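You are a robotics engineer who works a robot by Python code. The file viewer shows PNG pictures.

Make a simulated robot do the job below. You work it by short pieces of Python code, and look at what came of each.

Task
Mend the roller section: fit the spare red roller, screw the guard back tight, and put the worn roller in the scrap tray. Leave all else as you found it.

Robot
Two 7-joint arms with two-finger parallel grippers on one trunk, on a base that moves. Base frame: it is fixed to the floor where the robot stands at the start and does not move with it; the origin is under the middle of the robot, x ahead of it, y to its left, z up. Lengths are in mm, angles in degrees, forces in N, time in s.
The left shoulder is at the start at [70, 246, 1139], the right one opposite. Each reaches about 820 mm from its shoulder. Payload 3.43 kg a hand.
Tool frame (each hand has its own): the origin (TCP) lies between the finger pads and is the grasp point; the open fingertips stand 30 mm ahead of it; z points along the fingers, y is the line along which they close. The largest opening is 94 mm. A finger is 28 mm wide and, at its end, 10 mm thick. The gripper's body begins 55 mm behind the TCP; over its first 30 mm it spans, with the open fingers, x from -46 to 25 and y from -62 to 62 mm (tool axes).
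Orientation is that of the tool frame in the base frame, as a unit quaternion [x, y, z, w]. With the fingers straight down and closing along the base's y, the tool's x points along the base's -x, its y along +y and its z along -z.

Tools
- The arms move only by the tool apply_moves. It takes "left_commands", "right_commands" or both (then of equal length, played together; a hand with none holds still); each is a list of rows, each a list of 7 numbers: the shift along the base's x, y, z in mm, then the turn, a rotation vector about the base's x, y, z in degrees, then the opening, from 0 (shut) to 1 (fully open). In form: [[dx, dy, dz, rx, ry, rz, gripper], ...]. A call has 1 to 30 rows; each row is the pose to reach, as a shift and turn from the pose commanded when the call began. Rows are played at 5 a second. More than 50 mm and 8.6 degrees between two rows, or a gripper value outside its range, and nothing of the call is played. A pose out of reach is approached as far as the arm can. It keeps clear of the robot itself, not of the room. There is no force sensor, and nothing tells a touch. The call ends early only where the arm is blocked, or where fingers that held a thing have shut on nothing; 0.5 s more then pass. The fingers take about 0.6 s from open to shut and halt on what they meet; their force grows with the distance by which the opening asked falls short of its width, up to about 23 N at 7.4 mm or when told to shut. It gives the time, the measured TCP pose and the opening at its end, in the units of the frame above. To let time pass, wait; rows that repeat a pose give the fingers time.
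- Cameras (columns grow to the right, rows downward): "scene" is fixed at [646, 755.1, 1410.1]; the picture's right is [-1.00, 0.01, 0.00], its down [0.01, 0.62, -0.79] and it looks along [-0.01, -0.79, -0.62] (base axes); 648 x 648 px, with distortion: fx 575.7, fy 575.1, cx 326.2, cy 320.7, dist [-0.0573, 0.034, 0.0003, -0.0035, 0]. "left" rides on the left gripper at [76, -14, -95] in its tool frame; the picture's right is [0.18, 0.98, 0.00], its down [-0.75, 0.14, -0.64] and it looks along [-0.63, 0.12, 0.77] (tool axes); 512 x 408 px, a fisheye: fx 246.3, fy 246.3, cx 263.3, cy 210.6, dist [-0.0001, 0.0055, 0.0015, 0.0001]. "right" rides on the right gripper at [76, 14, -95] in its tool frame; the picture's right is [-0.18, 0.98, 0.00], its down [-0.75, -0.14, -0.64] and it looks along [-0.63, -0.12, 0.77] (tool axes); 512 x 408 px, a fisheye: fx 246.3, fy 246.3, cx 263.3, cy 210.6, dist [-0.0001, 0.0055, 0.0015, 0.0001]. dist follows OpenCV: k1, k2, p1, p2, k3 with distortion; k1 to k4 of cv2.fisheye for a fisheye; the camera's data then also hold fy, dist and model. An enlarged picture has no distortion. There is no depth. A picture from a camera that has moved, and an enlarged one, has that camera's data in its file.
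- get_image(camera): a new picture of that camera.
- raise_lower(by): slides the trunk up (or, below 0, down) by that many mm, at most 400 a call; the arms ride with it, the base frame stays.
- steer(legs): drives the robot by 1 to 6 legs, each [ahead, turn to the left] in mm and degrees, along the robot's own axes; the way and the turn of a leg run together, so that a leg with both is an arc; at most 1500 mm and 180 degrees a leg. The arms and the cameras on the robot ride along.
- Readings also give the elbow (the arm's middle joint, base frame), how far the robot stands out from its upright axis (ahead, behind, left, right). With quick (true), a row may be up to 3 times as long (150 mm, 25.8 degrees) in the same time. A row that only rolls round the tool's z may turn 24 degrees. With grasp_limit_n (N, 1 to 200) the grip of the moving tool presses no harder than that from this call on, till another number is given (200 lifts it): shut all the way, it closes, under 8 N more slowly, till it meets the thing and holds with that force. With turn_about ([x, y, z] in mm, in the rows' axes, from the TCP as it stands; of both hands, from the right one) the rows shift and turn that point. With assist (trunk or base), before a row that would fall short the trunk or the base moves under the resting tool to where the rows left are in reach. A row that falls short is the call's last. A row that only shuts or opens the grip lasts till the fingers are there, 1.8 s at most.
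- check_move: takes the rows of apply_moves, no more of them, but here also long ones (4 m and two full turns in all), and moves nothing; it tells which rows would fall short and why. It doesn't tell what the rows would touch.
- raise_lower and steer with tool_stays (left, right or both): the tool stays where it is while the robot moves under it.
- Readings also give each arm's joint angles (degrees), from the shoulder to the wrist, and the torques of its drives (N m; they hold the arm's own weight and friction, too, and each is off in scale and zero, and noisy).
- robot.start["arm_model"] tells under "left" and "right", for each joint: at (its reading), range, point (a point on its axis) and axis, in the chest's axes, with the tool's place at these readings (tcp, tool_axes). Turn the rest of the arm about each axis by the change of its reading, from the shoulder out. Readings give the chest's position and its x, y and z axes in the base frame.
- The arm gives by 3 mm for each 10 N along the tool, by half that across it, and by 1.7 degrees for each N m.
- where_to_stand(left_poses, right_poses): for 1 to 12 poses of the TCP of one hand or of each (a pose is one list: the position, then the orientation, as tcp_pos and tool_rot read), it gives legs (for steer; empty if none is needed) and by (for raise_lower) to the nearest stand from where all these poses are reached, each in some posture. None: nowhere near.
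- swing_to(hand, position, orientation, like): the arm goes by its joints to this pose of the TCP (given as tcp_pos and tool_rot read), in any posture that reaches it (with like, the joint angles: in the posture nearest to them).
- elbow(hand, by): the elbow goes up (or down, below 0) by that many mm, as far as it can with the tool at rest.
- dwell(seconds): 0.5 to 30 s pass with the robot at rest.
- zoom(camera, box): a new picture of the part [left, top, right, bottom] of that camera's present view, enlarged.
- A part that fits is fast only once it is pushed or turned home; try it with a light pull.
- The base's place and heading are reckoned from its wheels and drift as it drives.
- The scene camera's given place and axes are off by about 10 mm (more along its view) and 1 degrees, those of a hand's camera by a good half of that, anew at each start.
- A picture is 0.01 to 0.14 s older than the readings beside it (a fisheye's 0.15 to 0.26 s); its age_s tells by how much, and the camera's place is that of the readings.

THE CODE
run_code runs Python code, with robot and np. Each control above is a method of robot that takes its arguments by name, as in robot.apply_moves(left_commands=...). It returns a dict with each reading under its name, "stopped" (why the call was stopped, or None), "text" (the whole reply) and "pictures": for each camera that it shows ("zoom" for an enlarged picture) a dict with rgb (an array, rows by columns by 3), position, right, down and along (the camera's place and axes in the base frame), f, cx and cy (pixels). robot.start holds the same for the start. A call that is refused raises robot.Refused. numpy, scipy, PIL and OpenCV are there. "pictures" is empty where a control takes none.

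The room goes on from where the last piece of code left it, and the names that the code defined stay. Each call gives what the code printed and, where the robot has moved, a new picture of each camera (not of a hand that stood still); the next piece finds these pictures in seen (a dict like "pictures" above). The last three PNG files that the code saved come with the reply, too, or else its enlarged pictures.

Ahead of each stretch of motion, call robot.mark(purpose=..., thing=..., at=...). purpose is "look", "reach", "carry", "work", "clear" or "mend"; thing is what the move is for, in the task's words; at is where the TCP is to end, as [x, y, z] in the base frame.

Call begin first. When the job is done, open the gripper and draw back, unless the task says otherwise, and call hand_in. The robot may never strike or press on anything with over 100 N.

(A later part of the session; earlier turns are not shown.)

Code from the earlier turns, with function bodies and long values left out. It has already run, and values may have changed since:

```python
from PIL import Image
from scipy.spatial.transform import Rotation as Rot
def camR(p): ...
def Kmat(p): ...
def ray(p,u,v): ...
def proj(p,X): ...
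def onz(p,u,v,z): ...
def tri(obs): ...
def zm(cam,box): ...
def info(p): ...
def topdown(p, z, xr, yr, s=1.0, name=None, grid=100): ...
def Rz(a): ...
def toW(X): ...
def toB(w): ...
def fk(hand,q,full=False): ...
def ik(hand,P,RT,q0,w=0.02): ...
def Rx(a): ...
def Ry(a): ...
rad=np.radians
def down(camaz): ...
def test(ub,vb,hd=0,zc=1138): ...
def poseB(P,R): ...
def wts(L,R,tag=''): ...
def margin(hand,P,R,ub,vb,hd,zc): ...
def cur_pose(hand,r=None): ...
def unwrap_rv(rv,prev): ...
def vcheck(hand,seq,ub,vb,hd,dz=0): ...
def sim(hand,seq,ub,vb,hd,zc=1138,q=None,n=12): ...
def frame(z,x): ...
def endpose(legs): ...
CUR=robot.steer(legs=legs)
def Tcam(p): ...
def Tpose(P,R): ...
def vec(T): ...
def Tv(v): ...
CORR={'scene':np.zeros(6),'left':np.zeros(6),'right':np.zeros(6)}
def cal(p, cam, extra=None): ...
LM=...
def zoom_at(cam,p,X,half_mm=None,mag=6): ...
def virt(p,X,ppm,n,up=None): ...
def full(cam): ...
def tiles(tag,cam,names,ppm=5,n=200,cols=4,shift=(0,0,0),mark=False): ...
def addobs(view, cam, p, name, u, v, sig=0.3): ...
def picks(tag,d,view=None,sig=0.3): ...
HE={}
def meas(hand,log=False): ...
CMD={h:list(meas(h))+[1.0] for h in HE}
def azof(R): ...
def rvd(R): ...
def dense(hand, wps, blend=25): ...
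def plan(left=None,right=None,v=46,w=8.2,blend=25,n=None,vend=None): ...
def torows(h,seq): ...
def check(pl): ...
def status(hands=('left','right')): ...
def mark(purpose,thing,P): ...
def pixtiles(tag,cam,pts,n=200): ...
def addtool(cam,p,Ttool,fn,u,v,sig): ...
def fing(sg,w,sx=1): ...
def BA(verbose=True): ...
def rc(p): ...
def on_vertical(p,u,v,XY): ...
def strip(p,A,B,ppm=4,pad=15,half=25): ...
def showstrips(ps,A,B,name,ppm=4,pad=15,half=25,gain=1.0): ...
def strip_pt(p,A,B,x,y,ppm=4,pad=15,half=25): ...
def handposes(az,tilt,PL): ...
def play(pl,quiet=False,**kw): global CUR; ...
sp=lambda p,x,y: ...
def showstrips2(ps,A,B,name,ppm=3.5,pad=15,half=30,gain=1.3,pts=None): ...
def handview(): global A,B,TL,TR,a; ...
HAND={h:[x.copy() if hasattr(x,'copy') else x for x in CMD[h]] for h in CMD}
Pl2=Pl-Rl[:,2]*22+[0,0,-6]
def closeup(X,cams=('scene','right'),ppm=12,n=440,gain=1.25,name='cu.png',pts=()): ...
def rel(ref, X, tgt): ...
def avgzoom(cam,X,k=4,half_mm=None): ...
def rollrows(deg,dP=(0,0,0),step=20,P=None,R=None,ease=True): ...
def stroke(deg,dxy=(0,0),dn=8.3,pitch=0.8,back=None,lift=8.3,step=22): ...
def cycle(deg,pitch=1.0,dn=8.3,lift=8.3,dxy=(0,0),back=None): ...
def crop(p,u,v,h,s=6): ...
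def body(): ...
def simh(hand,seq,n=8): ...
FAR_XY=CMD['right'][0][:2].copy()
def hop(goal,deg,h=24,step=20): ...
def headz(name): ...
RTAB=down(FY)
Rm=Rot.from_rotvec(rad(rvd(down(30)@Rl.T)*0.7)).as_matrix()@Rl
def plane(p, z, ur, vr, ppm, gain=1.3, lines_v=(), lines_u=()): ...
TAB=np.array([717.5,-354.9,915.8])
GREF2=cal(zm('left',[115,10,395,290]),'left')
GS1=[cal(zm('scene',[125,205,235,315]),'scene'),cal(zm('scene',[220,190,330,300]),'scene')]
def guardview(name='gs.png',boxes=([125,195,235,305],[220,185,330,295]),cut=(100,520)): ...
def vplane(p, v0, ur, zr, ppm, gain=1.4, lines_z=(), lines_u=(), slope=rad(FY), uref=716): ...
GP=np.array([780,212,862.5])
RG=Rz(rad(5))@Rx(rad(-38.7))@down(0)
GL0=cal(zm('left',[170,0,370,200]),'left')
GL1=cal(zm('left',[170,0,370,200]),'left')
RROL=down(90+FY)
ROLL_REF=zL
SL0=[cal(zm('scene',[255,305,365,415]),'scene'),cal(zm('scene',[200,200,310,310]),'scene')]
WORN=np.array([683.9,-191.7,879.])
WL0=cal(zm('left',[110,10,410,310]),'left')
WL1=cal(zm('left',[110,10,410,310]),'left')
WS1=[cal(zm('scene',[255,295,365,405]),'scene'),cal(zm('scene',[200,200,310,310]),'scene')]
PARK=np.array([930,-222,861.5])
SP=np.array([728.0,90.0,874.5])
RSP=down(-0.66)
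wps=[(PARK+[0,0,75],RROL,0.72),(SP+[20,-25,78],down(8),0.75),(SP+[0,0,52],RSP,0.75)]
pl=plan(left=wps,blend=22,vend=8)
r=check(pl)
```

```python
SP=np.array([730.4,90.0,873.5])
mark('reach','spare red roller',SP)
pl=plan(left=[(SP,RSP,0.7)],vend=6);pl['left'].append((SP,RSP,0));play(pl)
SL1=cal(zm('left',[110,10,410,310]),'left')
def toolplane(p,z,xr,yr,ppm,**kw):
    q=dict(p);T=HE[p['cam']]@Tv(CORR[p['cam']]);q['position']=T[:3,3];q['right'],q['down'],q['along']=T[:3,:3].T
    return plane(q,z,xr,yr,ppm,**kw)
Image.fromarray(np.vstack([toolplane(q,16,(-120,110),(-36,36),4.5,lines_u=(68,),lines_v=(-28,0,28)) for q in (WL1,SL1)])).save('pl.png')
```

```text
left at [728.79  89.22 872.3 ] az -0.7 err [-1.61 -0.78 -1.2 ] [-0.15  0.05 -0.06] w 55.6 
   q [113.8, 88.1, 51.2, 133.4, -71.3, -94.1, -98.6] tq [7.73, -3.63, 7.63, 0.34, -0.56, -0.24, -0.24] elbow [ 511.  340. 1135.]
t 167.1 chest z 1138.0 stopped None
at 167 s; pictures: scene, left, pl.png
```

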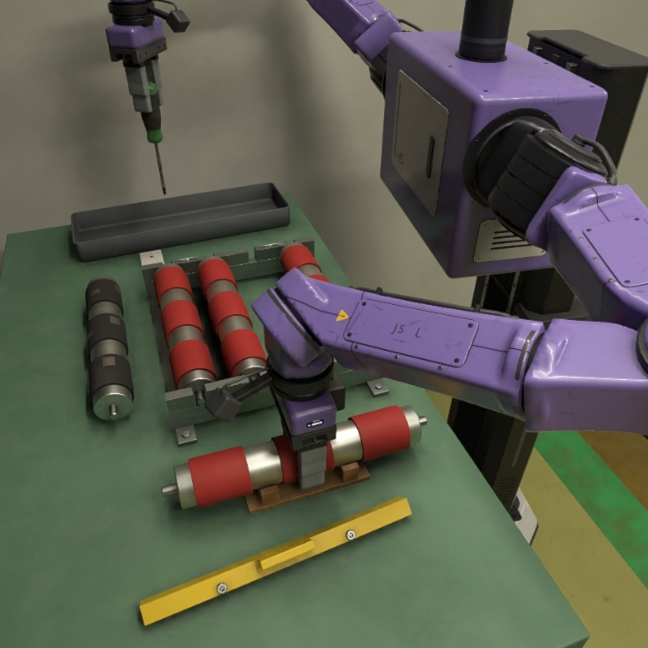

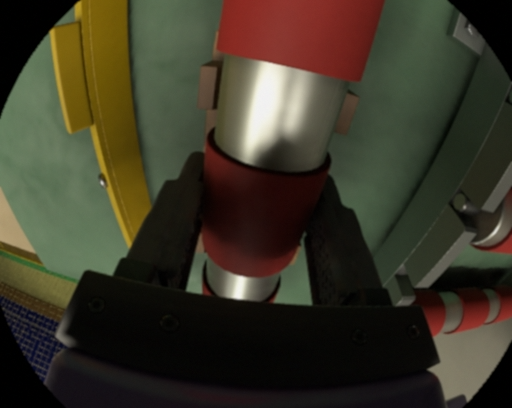

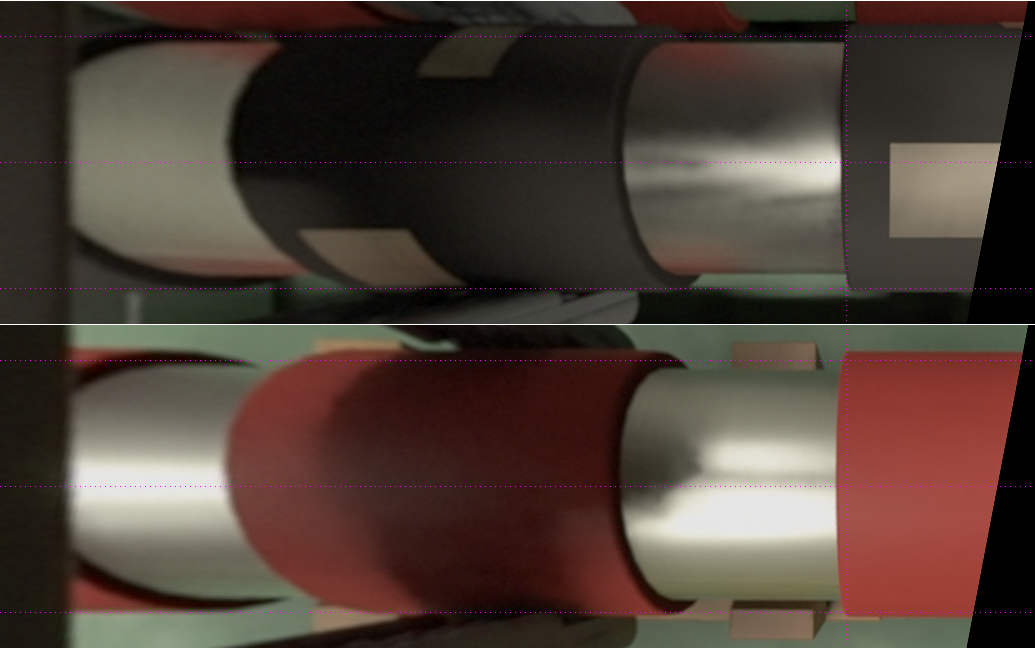

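```python
FIT=WORN+[0,0.7,0]
pl=plan(left=[(SP+[0,0,30],RSP,0),(SP+[-2,-6,86],down(4),0),(FIT+[0,4,82],RROL,0),(FIT+[0,0,50],RROL,0)],blend=20,v=34,w=7.5,vend=6)
pl['left']=[(SP+[0,0,5],RSP,0)]+pl['left']
print([(np.round(p[[1,2]]),round(azof(r))) for p,r,_ in pl['left']]);r=check(pl)
if 'short' not in r['text']:
    mark('carry','spare red roller',FIT);play(pl)
    FS=[cal(zm('scene',[255,285,365,395]),'scene'),cal(zm('scene',[200,200,310,310]),'scene')]
    SL2=cal(zm('left',[110,10,410,310]),'left')
    Image.fromarray(np.hstack([q['rgb'][100:] for q in FS])).save('gs.png')
    Image.fromarray(np.vstack([toolplane(q,16,(-120,110),(-36,36),3.5,lines_u=(68,),lines_v=(-28,0,28)) for q in (SL1,SL2)])).save('pl.png')
```

```text
[(array([ 90., 878.]), -1), (array([ 90., 895.]), -1), (array([ 87., 928.]), 1), (array([ 78., 956.]), 5), (array([ 59., 960.]), 12), (array([ 36., 960.]), 19), (array([ 13., 960.]), 26), (array([-10., 960.]), 34), (array([-32., 960.]), 41), (array([-55., 960.]), 48), (array([-78., 960.]), 55), (array([-101.,  961.]), 62), (array([-124.,  961.]), 70), (array([-146.,  961.]), 77), (array([-169.,  961.]), 84), (array([-186.,  953.]), 90), (array([-190.,  937.]), 90), (array([-191.,  929.]), 90)]
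18 rows: every row is in reach
left at [ 680.93 -191.2   929.92] az 89.4 err [-2.97 -0.2   0.92] [ 0.05  0.07 -0.31] w 55.6 
   q [119.6, 23.4, 61.8, 123.8, -53.3, -74.5, 27.9] tq [14.85, 1.87, 8.86, -2.42, -0.14, 0.24, -0.19] elbow [ 691.  115. 1263.]
t 171.3 chest z 1139.9 stopped None
at 171 s; pictures: scene, left, gs.png, pl.png
```

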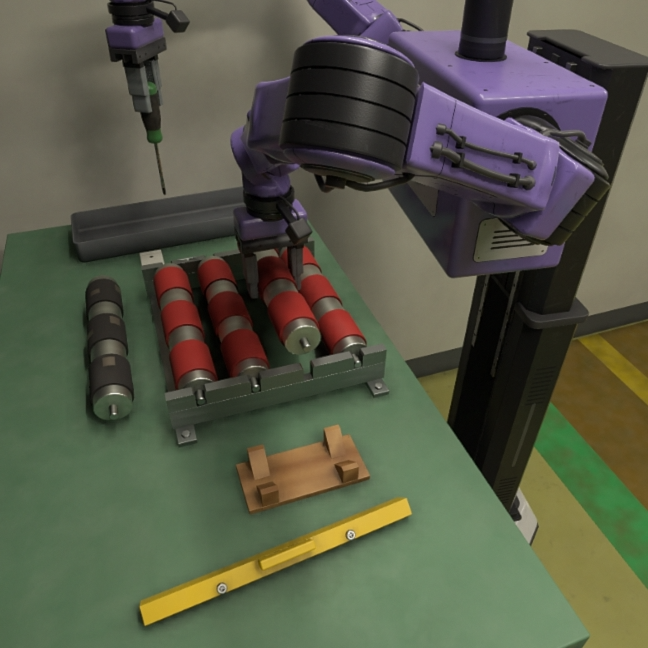

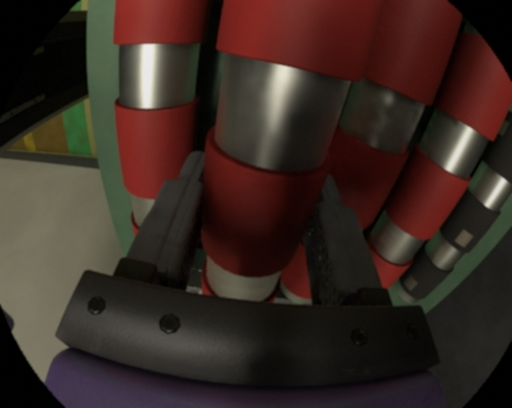

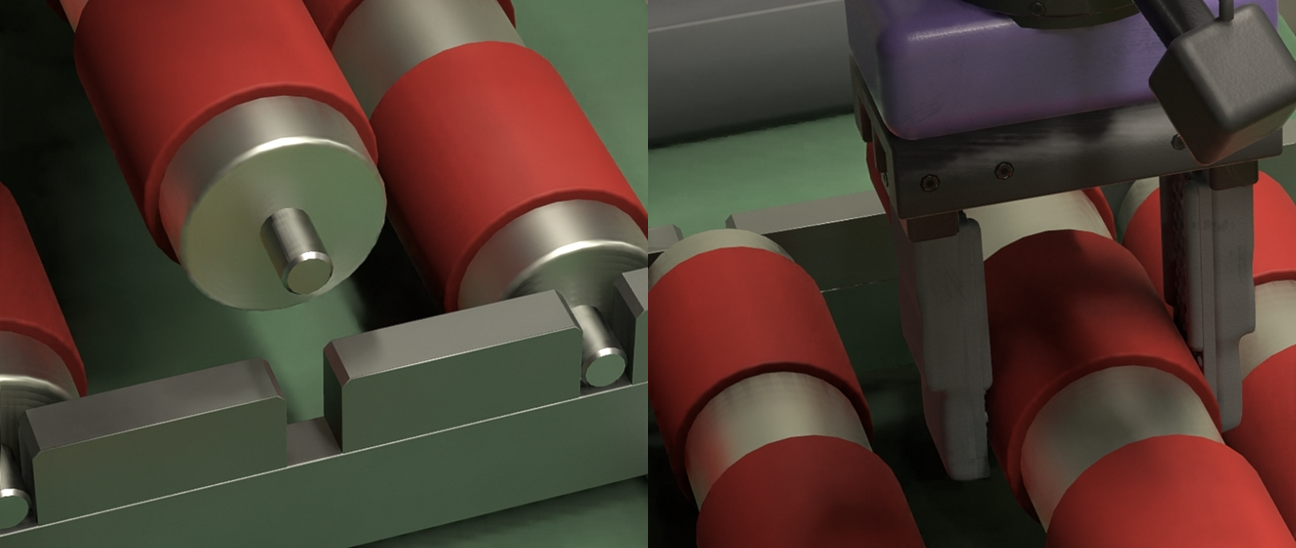

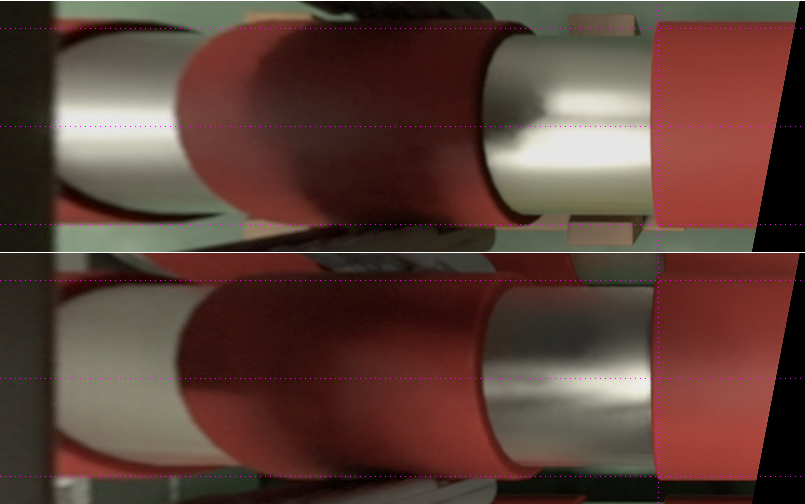

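```python
def onv(p,u,v,V): o,d=ray(p,u,v);return o+d*(V-o[1])/d[1]
print('stub now',onv(FS[0],310,276+100,-27.8),'worn at +32',onv(WS1[0],306,382,-27.8))
im=plane(SL2,862,(570,800),(-180,-80),4,lines_u=(683.3-72-28,683.3+72+28),lines_v=(-124.3,));im0=plane(ROLL_REF,862,(570,800),(-180,-80),4,lines_u=(683.3-72-28,683.3+72+28),lines_v=(-124.3,))
Image.fromarray(np.vstack([im0,im])).save('pl.png')
```

```text
stub now [681.46 -27.8  912.06] worn at +32 [682.57 -27.8  893.16]
at 171 s; pictures: pl.png
```

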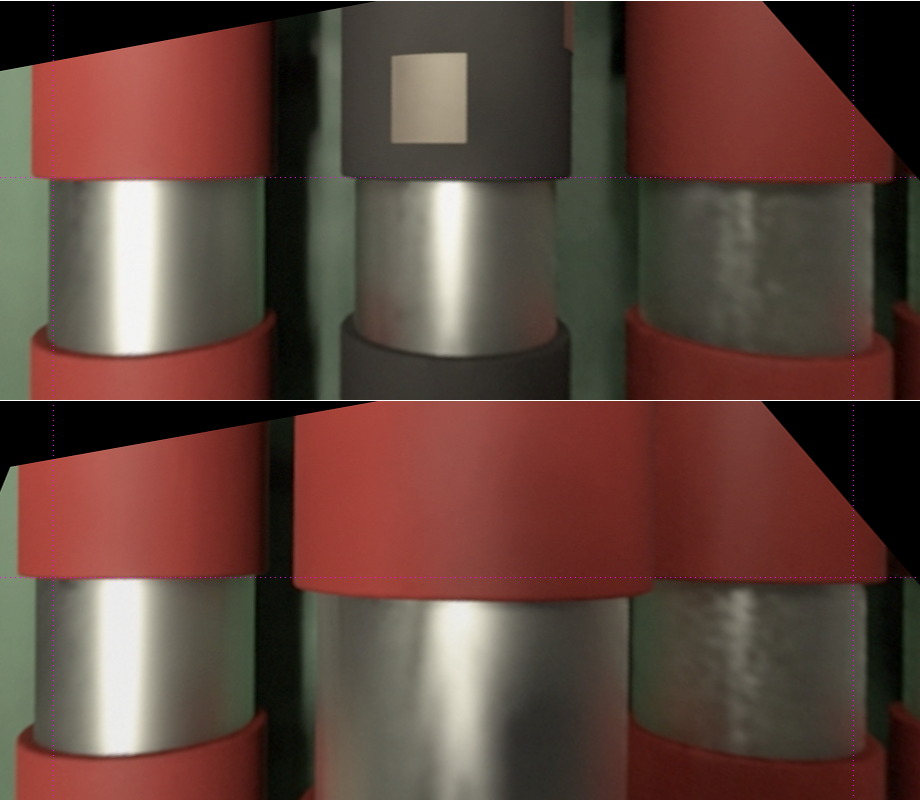

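```python
FIT=np.array([683.9,-191.6,877.0])
play({'left':[(FIT+[0,0,d],RROL,0) for d in (46,38,30,23,16,9,3,0)]})
FS=[cal(zm('scene',[255,305,365,415]),'scene')]
SL3=cal(zm('left',[110,10,410,310]),'left')
Image.fromarray(np.hstack([SL0[0]['rgb'][150:520],FS[0]['rgb'][150:520]])).save('gs.png')
Image.fromarray(np.vstack([toolplane(q,16,(-120,110),(-36,36),3.5,lines_u=(68,),lines_v=(-28,0,28)) for q in (SL2,SL3)])).save('pl.png')
```

```text
left at [ 682.08 -192.46  880.76] az 89.5 err [-1.82 -0.86  3.76] [-0.24 -0.17 -0.16] w 55.6 
   q [113.9, 20.8, 57.8, 122.3, -62.7, -69.5, 29.4] tq [13.25, 1.24, 6.32, -1.47, -0.38, -0.06, -0.29] elbow [ 707.   99. 1239.]
t 173.3 chest z 1138.2 stopped None
at 173 s; pictures: scene, left, gs.png, pl.png
```

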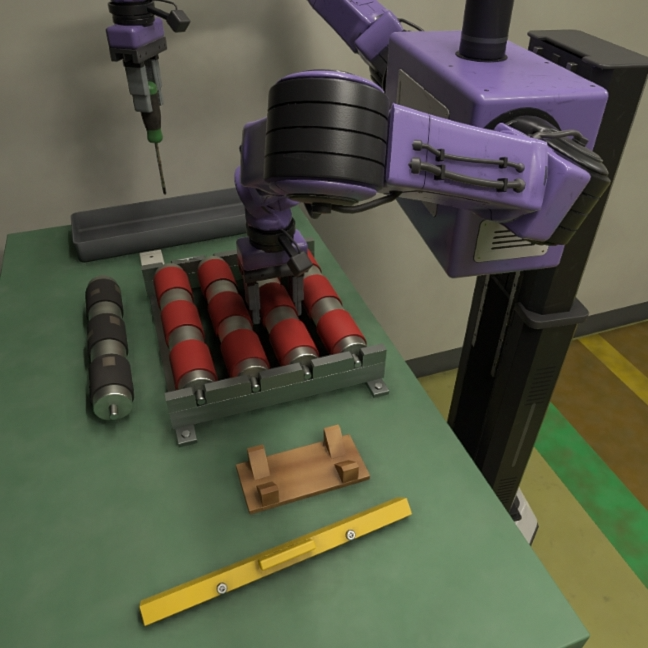

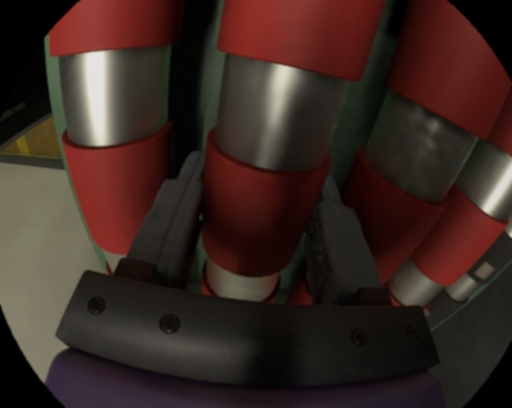

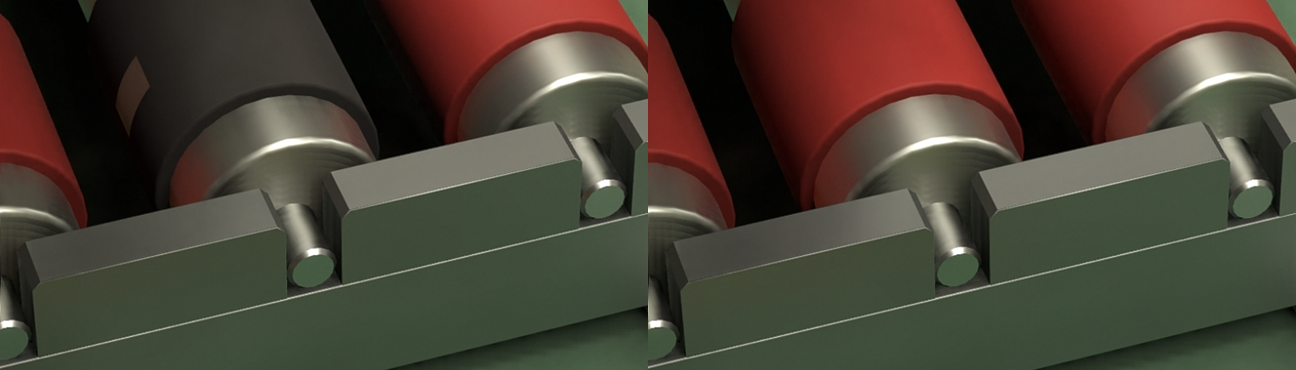

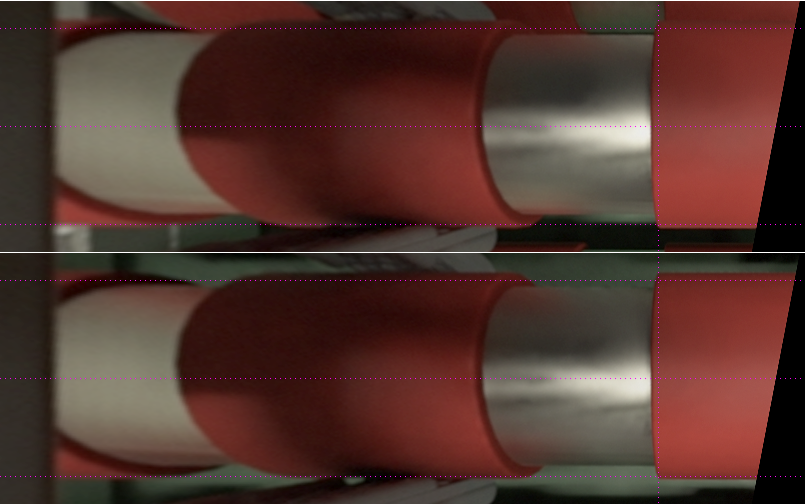

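```python
mark('clear','spare red roller',FIT+[0,0,70])
play({'left':[(FIT+[0,0,1.5],RROL,0.0),(FIT+[0,0,1.5],RROL,0.655)]},quiet=True);print(CUR['left_gripper_width'])
wps=[(FIT+[0,0,78],RROL,0.655),([730,30,975],Rot.from_rotvec(rad(rvd(RROL@RG.T)*0.55)).as_matrix()@RG,0.45),(GP-RG[:,2]*50,RG,0.22),(GP-RG[:,2]*24,RG,0.2)]
pl=plan(left=wps,blend=20,vend=7);r=check(pl)
if 'short' not in r['text']:
    mark('reach','guard',GP);play(pl)
    GL2=cal(zm('left',[170,0,370,200]),'left')
    Image.fromarray(np.vstack([toolplane(GL1,32.3,(-30,110),(-25,20),6,lines_u=(72,),lines_v=(-14,5)),toolplane(GL2,32.3+24,(-30,110),(-25,20),6,lines_u=(72,),lines_v=(-14,5))])).save('pl.png')
    FS=cal(zm('scene',[200,200,310,310]),'scene');Image.fromarray(FS['rgb'][150:520]).save('gs.png')
```

```text
61.7
15 rows: every row is in reach
left at [776.79 226.91 880.61] az 4.8 err [-1.9  -0.04 -0.62] [-0.12  0.06 -0.19] w 19.0 
   q [136.8, 111.0, 38.8, 98.8, -37.0, -98.5, -146.0] tq [5.29, -10.32, 9.27, 2.61, 0.37, 0.6, -0.19] elbow [ 432.  335. 1059.]
t 178.0 chest z 1139.1 stopped None
at 178 s; pictures: scene, left, pl.png, gs.png
```

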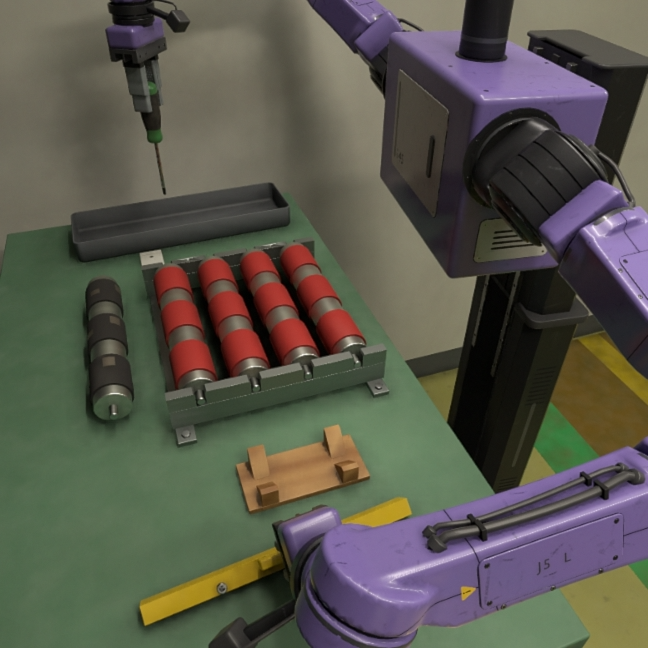

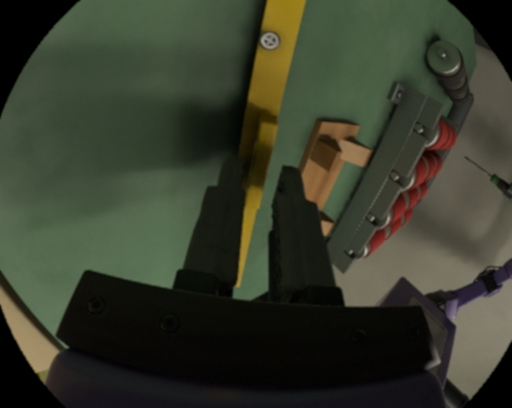

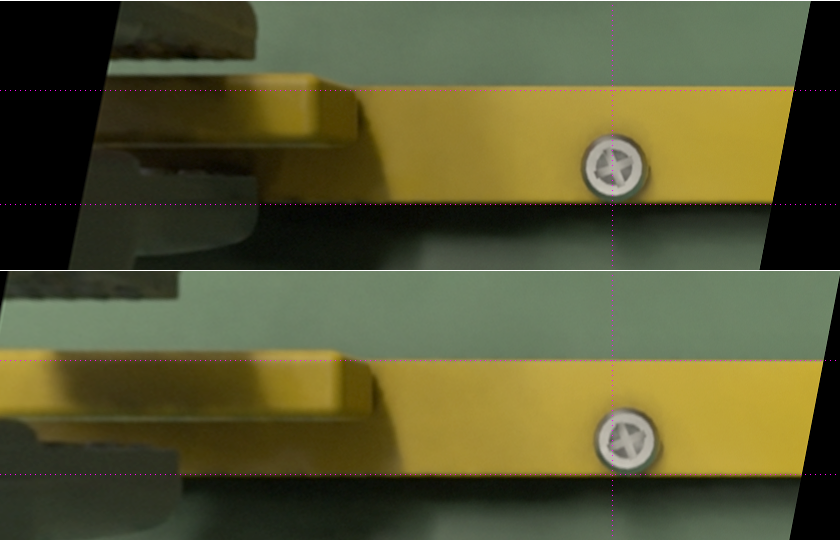

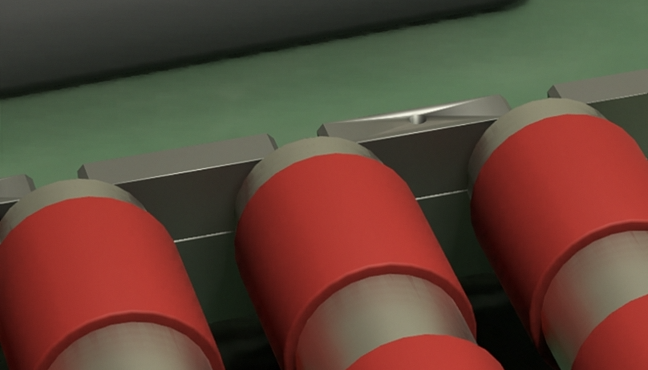

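```python
GP2=GP+RG[:,0]*1.6
pl={'left':[(GP2-RG[:,2]*d,RG,0.2) for d in (14,5,0)]+[(GP2,RG,0)]};play(pl)
GL3=cal(zm('left',[170,0,370,200]),'left')
Image.fromarray(np.vstack([toolplane(q,32.3,(-30,110),(-25,20),6,lines_u=(72,),lines_v=(-14,5)) for q in (GL0,GL3)])).save('pl.png')
```

```text
left at [781.27 210.97 863.28] az 4.8 err [-0.32 -1.17  0.78] [-0.2  -0.05 -0.18] w 9.3 
   q [138.4, 109.4, 33.3, 98.9, -39.0, -92.7, -148.6] tq [5.96, -10.63, 9.07, 2.2, 0.34, 0.45, -0.19] elbow [ 440.  337. 1061.]
t 179.7 chest z 1139.1 stopped None
at 180 s; pictures: scene, left, pl.png
```

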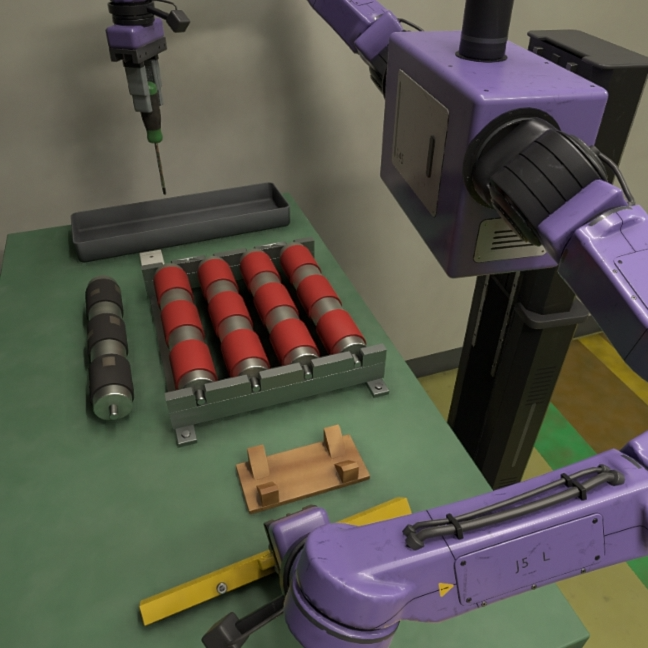

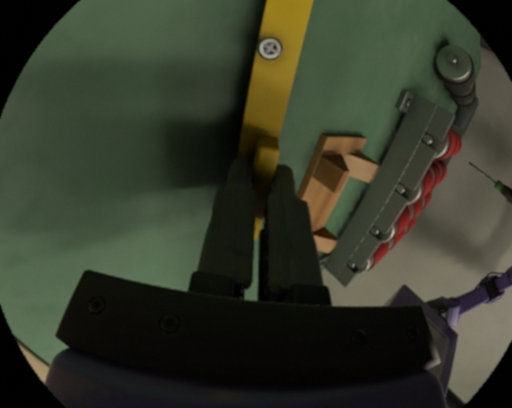

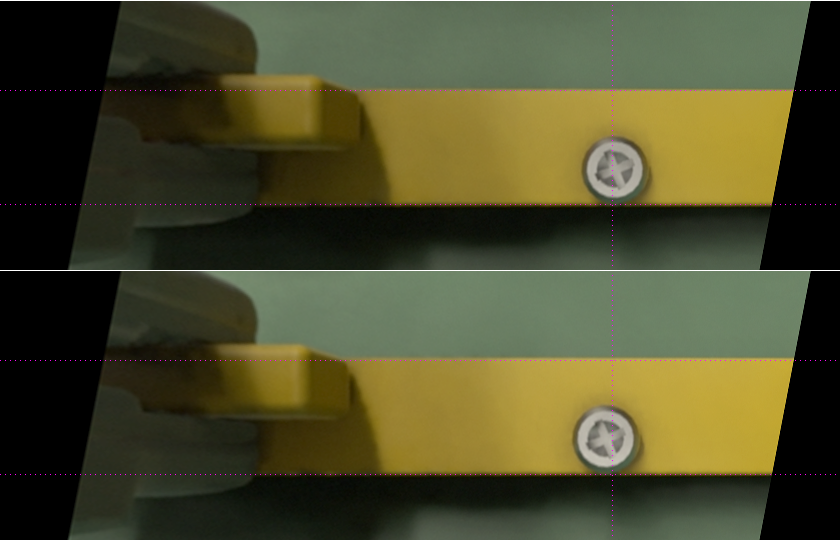

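```python
TAB2=TAB+[1.5,0,0]
wps=[(GP2+[0,0,80],RG,0),([765,20,990],down(3),0),(TAB2+[0,4,70],RTAB,0),(TAB2+[0,-2,27],RTAB,0)]
pl=plan(left=wps,blend=30,v=38,w=6,vend=5);pl['left']=[(GP2+[0,0,5],RG,0)]+pl['left']
low=[P+R@[0,3,58.3] for P,R,g in pl['left']];okk=all(p[2]>905 for p in low if -345<p[1]<0);print(okk,[np.round(p[1:]) for p in low])
r=check(pl)
def guardrect(G,name='pl.png'):
    Image.fromarray(np.vstack([vplane(G[0],-341.8,(740,875),(872,925),8,lines_z=(879.7,),lines_u=(866.3,788.6)),vplane(G[1],-341.8,(560,695),(872,925),8,lines_z=(879.7,),lines_u=(565.6,645.3))])).save(name)
if okk and 'short' not in r['text']:
    mark('carry','guard',TAB2);play(pl)
    G=[cal(zm('scene',b),'scene') for b in ([125,195,235,305],[220,185,330,295])];guardrect(G)
    GL4=cal(zm('left',[115,10,395,290]),'left')
    Image.fromarray(np.vstack([toolplane(GL4,32.3,(-30,110),(-25,20),6,lines_u=(72,),lines_v=(-14,5)),plane(GREF2,862,(700,840),(-345,-305),6,lines_v=(-325,)),plane(GL4,862,(700,840),(-345,-305),6,lines_v=(-325,))])).save('cmp.png')
```

```text
True [array([173., 824.]), array([173., 841.]), array([173., 878.]), array([159., 899.]), array([137., 904.]), array([113., 908.]), array([ 90., 913.]), array([ 67., 918.]), array([ 44., 924.]), array([ 21., 929.]), array([-13., 931.]), array([-50., 931.]), array([-86., 931.]), array([-122.,  930.]), array([-159.,  930.]), array([-195.,  929.]), array([-231.,  929.]), array([-268.,  928.]), array([-304.,  928.]), array([-340.,  926.]), array([-357.,  906.]), array([-359.,  892.]), array([-360.,  884.])]
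23 rows: every row is in reach
left at [ 718.06 -357.08  942.98] az -0.4 err [-0.94 -0.18  0.18] [-0.06 -0.18 -0.11] w 9.3 
   q [114.3, -7.0, 66.8, 85.5, -39.0, -80.5, -67.7] tq [15.1, 4.33, 8.2, -3.52, -0.19, 0.24, -0.26] elbow [ 689.  -43. 1245.]
t 185.0 chest z 1138.9 stopped None
at 185 s; pictures: scene, left, pl.png, cmp.png
```

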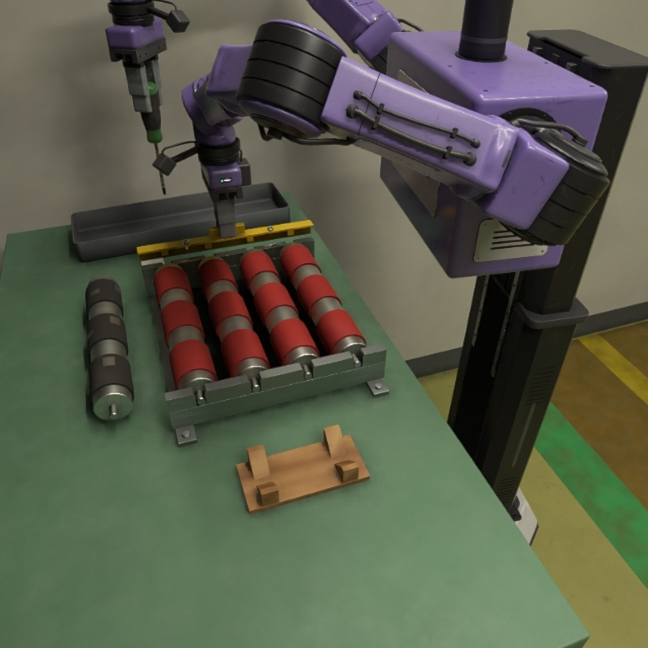

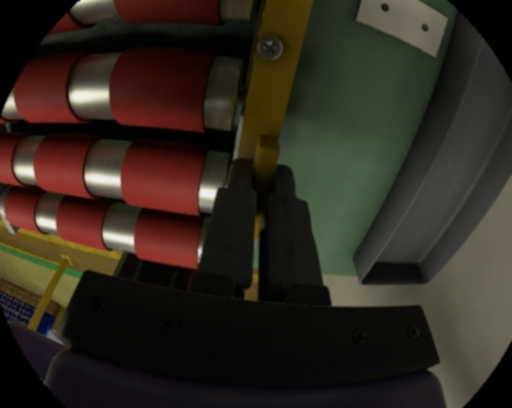

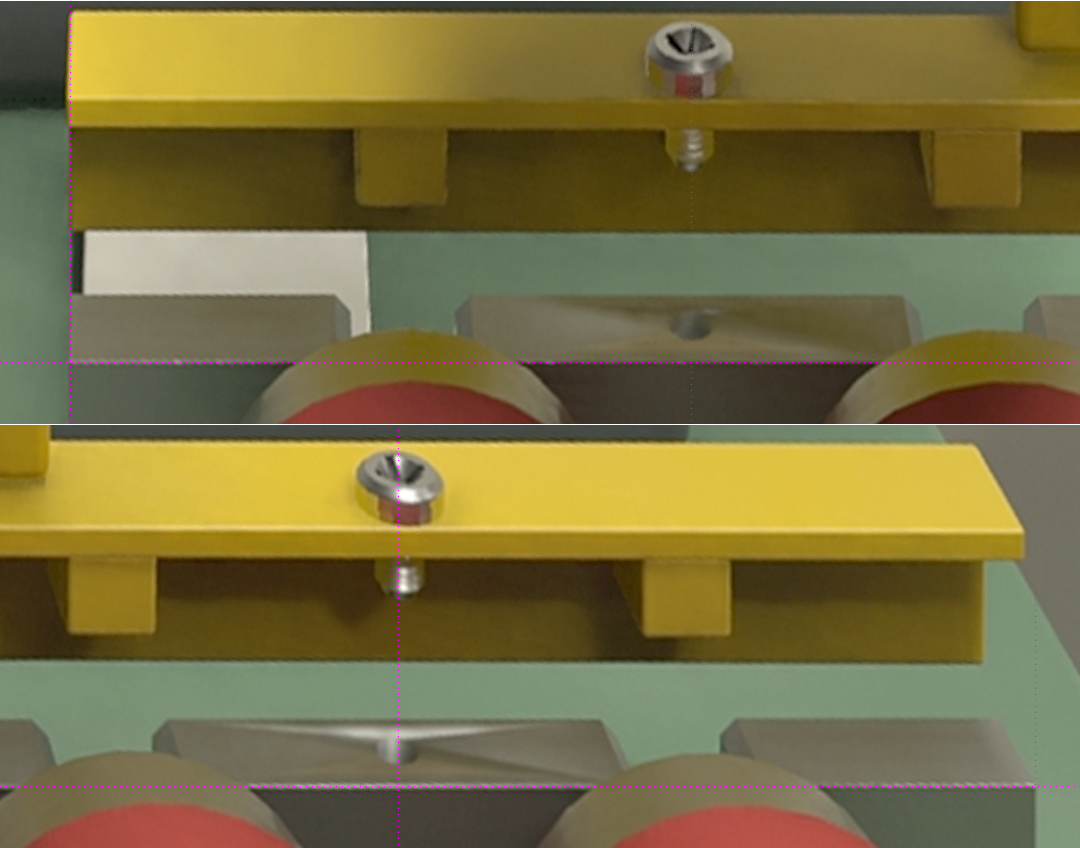

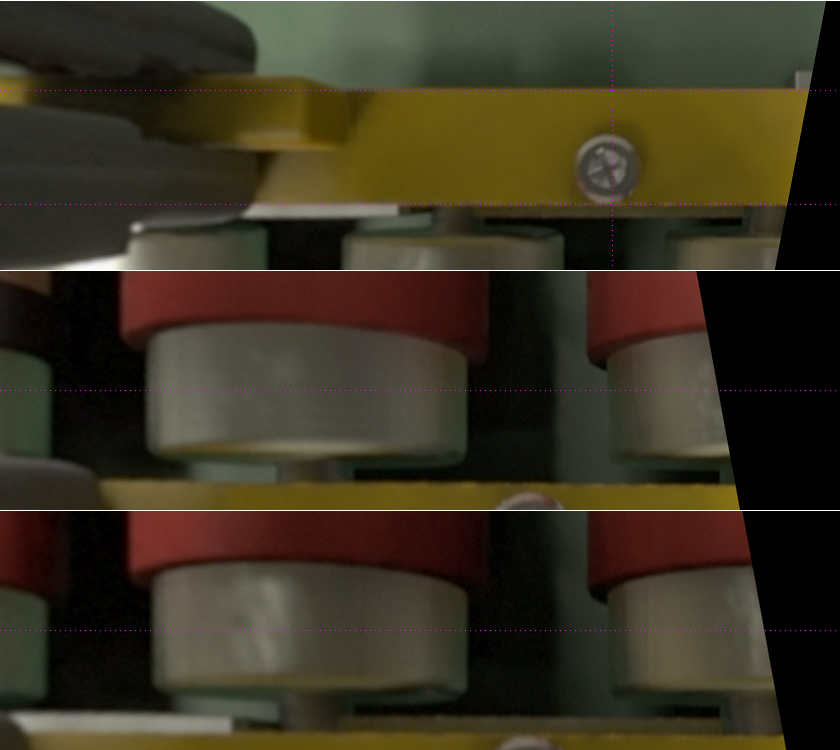

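```python
TAB2=TAB2+[-0.4,0.9,0];RT2=Ry(rad(0.15))@RTAB
play({'left':[(TAB2+[0,-2.4,21],RT2,0),(TAB2+[0,-1.2,15],RT2,0),(TAB2+[0,0,11.5],RT2,0)]})
G=[cal(zm('scene',b),'scene') for b in ([125,195,235,305],[220,185,330,295])]
def guardrect(G,name='pl.png',zt=910):
    Image.fromarray(np.vstack([vplane(G[0],-341.8,(740,875),(872,zt),8,lines_z=(879.7,),lines_u=(866.3,788.6)),vplane(G[1],-341.8,(560,695),(872,zt),8,lines_z=(879.7,),lines_u=(565.6,645.3))])).save(name)
guardrect(G)
GL5=cal(zm('left',[115,10,395,290]),'left')
Image.fromarray(toolplane(GL5,32.3,(-30,110),(-25,20),6,lines_u=(72,),lines_v=(-14,5))).save('cmp.png')
```

```text
left at [ 718.12 -355.01  928.46] az -0.4 err [-0.48 -1.01  1.16] [ 0.14  0.15 -0.04] w 9.3 
   q [112.9, -7.0, 65.5, 85.9, -40.3, -78.8, -68.2] tq [15.08, 3.69, 8.06, -3.39, -0.22, 0.12, -0.28] elbow [ 696.  -41. 1238.]
t 186.0 chest z 1138.9 stopped None
at 186 s; pictures: scene, left, pl.png, cmp.png
```

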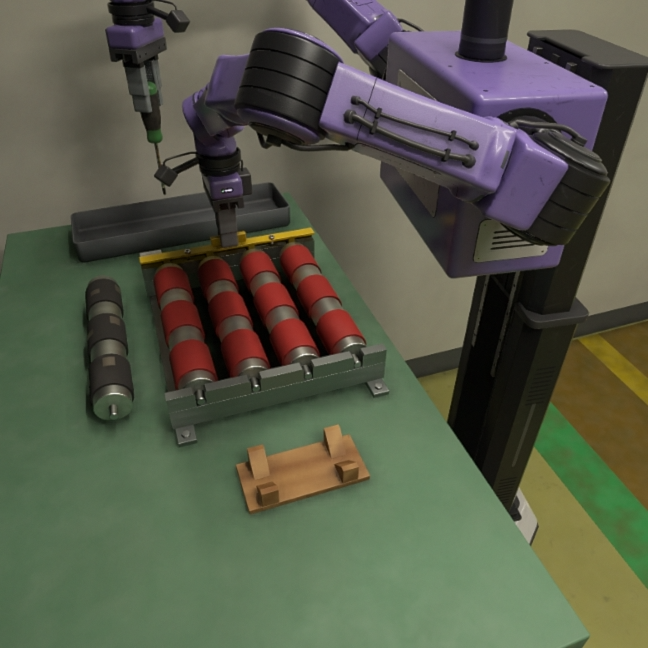

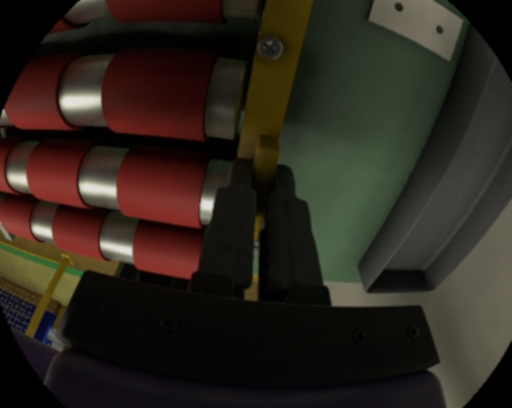

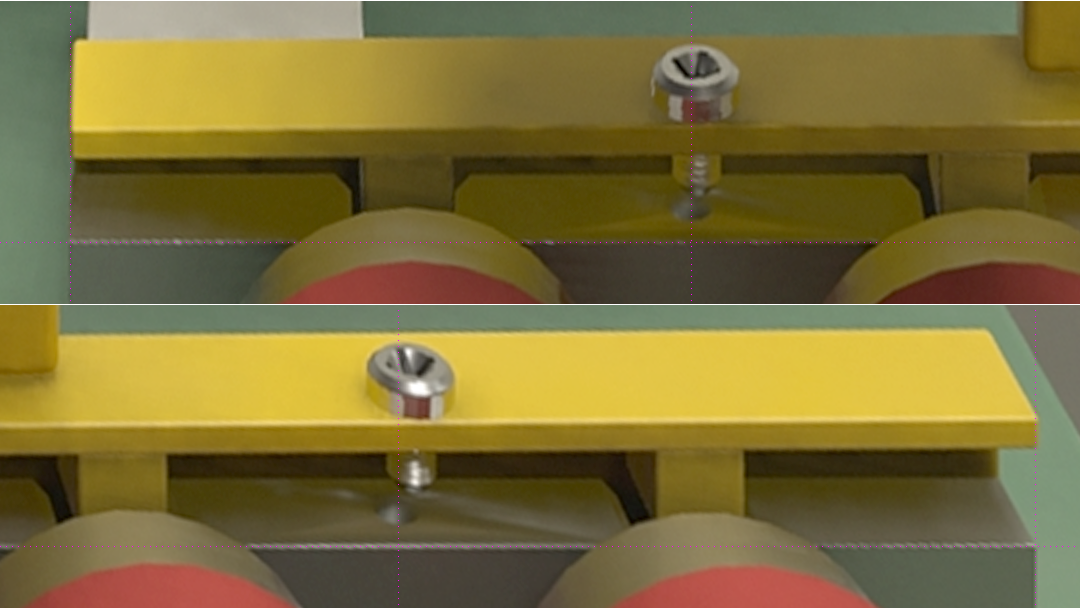

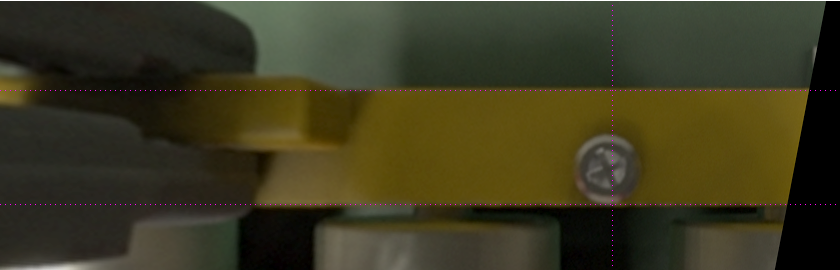

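```python
TAB2=TAB2+[0.7,0.2,0];RT2=Ry(rad(-0.05))@RTAB
play({'left':[(TAB2+[0,0,d],RT2,0) for d in (10,7,4,1.5,-0.6)]})
G=[cal(zm('scene',b),'scene') for b in ([125,195,235,305],[220,185,330,295])];guardrect(G);guardrect(GS1,'ref.png')
print(headz('s_f'),headz('s_n'))
```

```text
left at [ 717.98 -354.03  915.94] az -0.3 err [-1.32 -0.23  0.74] [-0.03 -0.   -0.01] w 9.3 
   q [112.2, -7.5, 64.5, 85.9, -41.9, -77.1, -68.3] tq [14.17, 2.74, 7.66, -3.62, -0.02, 0.05, -0.3] elbow [ 694.  -46. 1236.]
t 187.2 chest z 1138.9 stopped None
(10.22, 0.71, -3.08) (5.03, 0.9, -0.17)
at 187 s; pictures: scene, left, pl.png, ref.png
```

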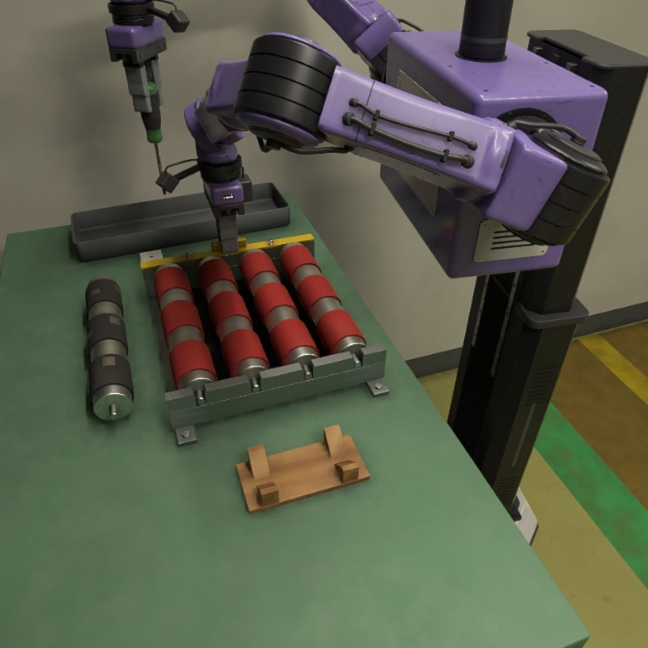

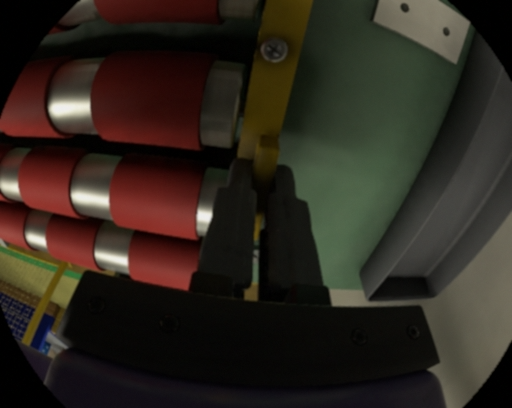

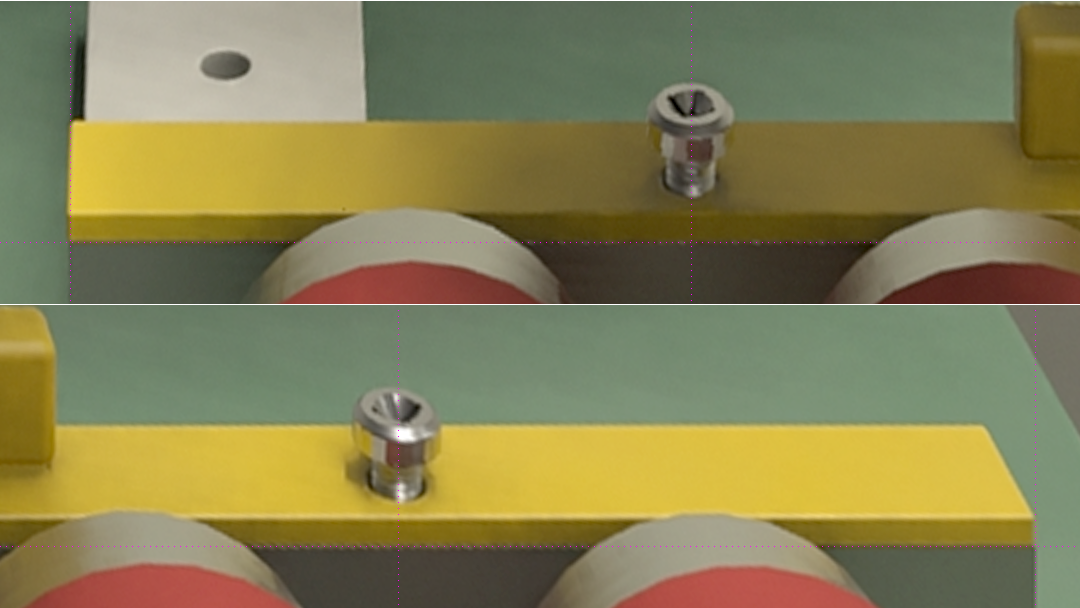

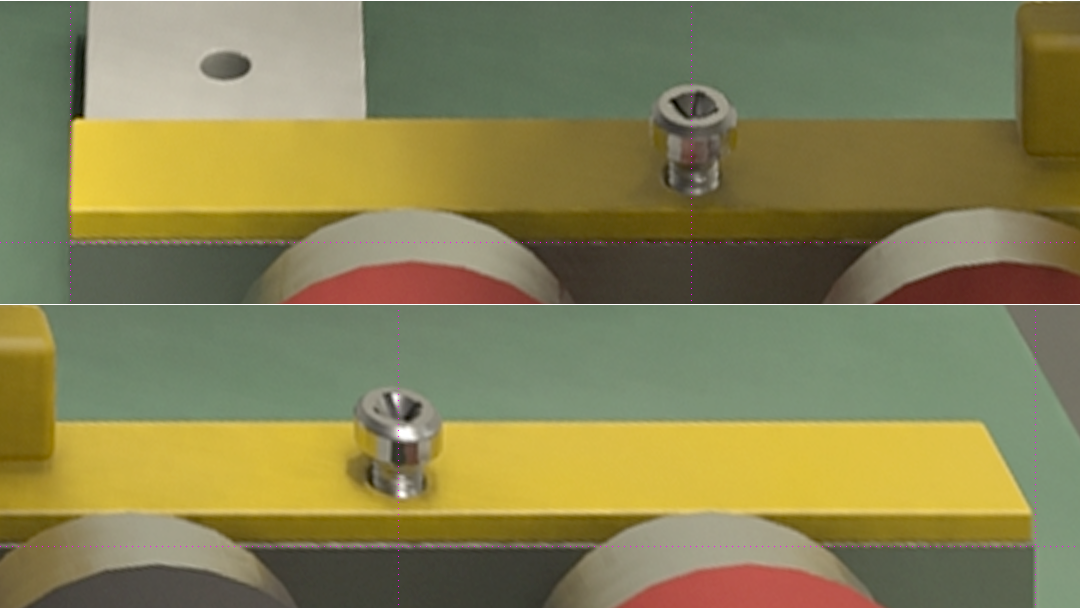

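```python
def crossview(items,name='cr.png',ppm=22):
    ims=[]
    for cam,nm,h in items:
        X=LM[nm]+[0,0,h];z=zoom_at(cam,full(cam),X)
        ims.append(plane(z,X[2],(X[0]-9,X[0]+9),(X[1]-9,X[1]+9),ppm,gain=1.5)[:396,:396])
    Image.fromarray(np.hstack(ims)).save(name)
crossview([('left','s_f',5),('scene','s_f',5),('scene','s_n',5)])
```

```text
at 187 s; pictures: cr.png
```

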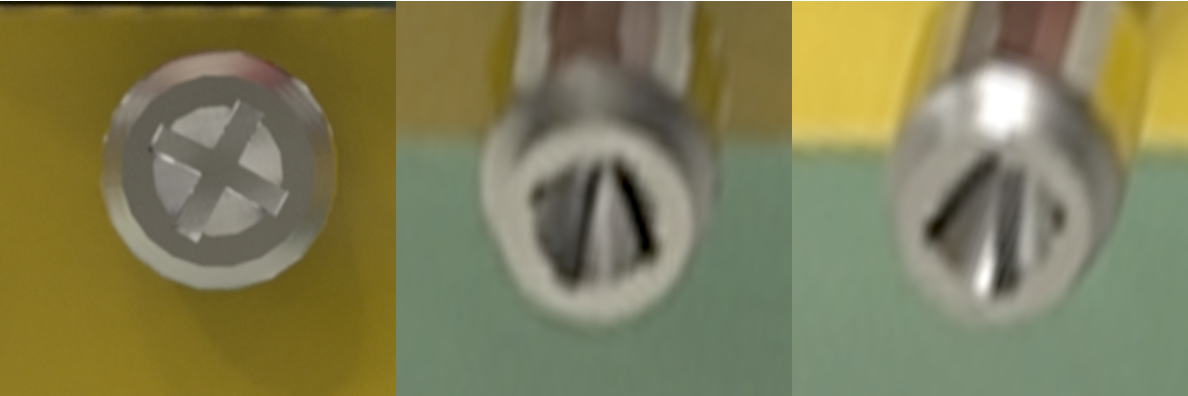

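```python
mark('clear','guard',Pl2)
play({'left':[(CMD['left'][0],RT2,0.2)]},quiet=True);print(CUR['left_gripper_width'])
Rl=HAND['left'][1]
pl=plan(left=[(TAB2+[0,0,45],RTAB,0.25),([765,-215,1005],Rm,0.45),(Pl2,Rl,0.6)],blend=18)
goal=np.r_[FAR_XY,1092.0]
pr=plan(right=[(goal+[0,0,16],down(152.5),0),(goal,None,0)],blend=12,v=34,vend=5)['right']
pl['right']=[tuple(CMD['right'])]*(len(pl['left'])+1-len(pr))+pr;pl['left'].append(pl['left'][-1]);print(len(pr))
r=check(pl)
if 'short' not in r['text']:
    mark('carry','screwdriver, to the far screw of the guard',goal);play(pl)
    closeup(LM['s_f']+[0,0,8]);print(headz('s_f'),headz('s_n'))
```

```text
18.5
8
15 rows: every row is in reach
left at [ 807.17 -178.9  1064.16] az -16.0 err [0.26 0.45 1.48] [0.19 0.11 0.24] w 56.6 
   q [149.6, 4.5, 38.2, 140.6, -125.2, -92.2, 0.4] tq [9.83, 2.24, 3.07, -3.74, -0.47, -0.72, -0.21] elbow [ 601.   35. 1377.]
right at [ 788.48 -349.06 1092.37] az 152.4 err [ 0.64 -1.41  0.37] [ 0.23  0.03 -0.09] w 28.6 
   q [131.0, 31.8, 64.6, 99.0, 92.0, 101.4, -134.0] tq [15.25, 0.88, 6.69, -4.17, 0.04, -0.06, 0.02] elbow [ 557. -588. 1300.]
t 191.4 chest z 1139.4 stopped None
(5.16, 0.94, -0.08) (5.03, 0.86, -0.17)
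at 191 s; pictures: scene, right, left, cu.png
```

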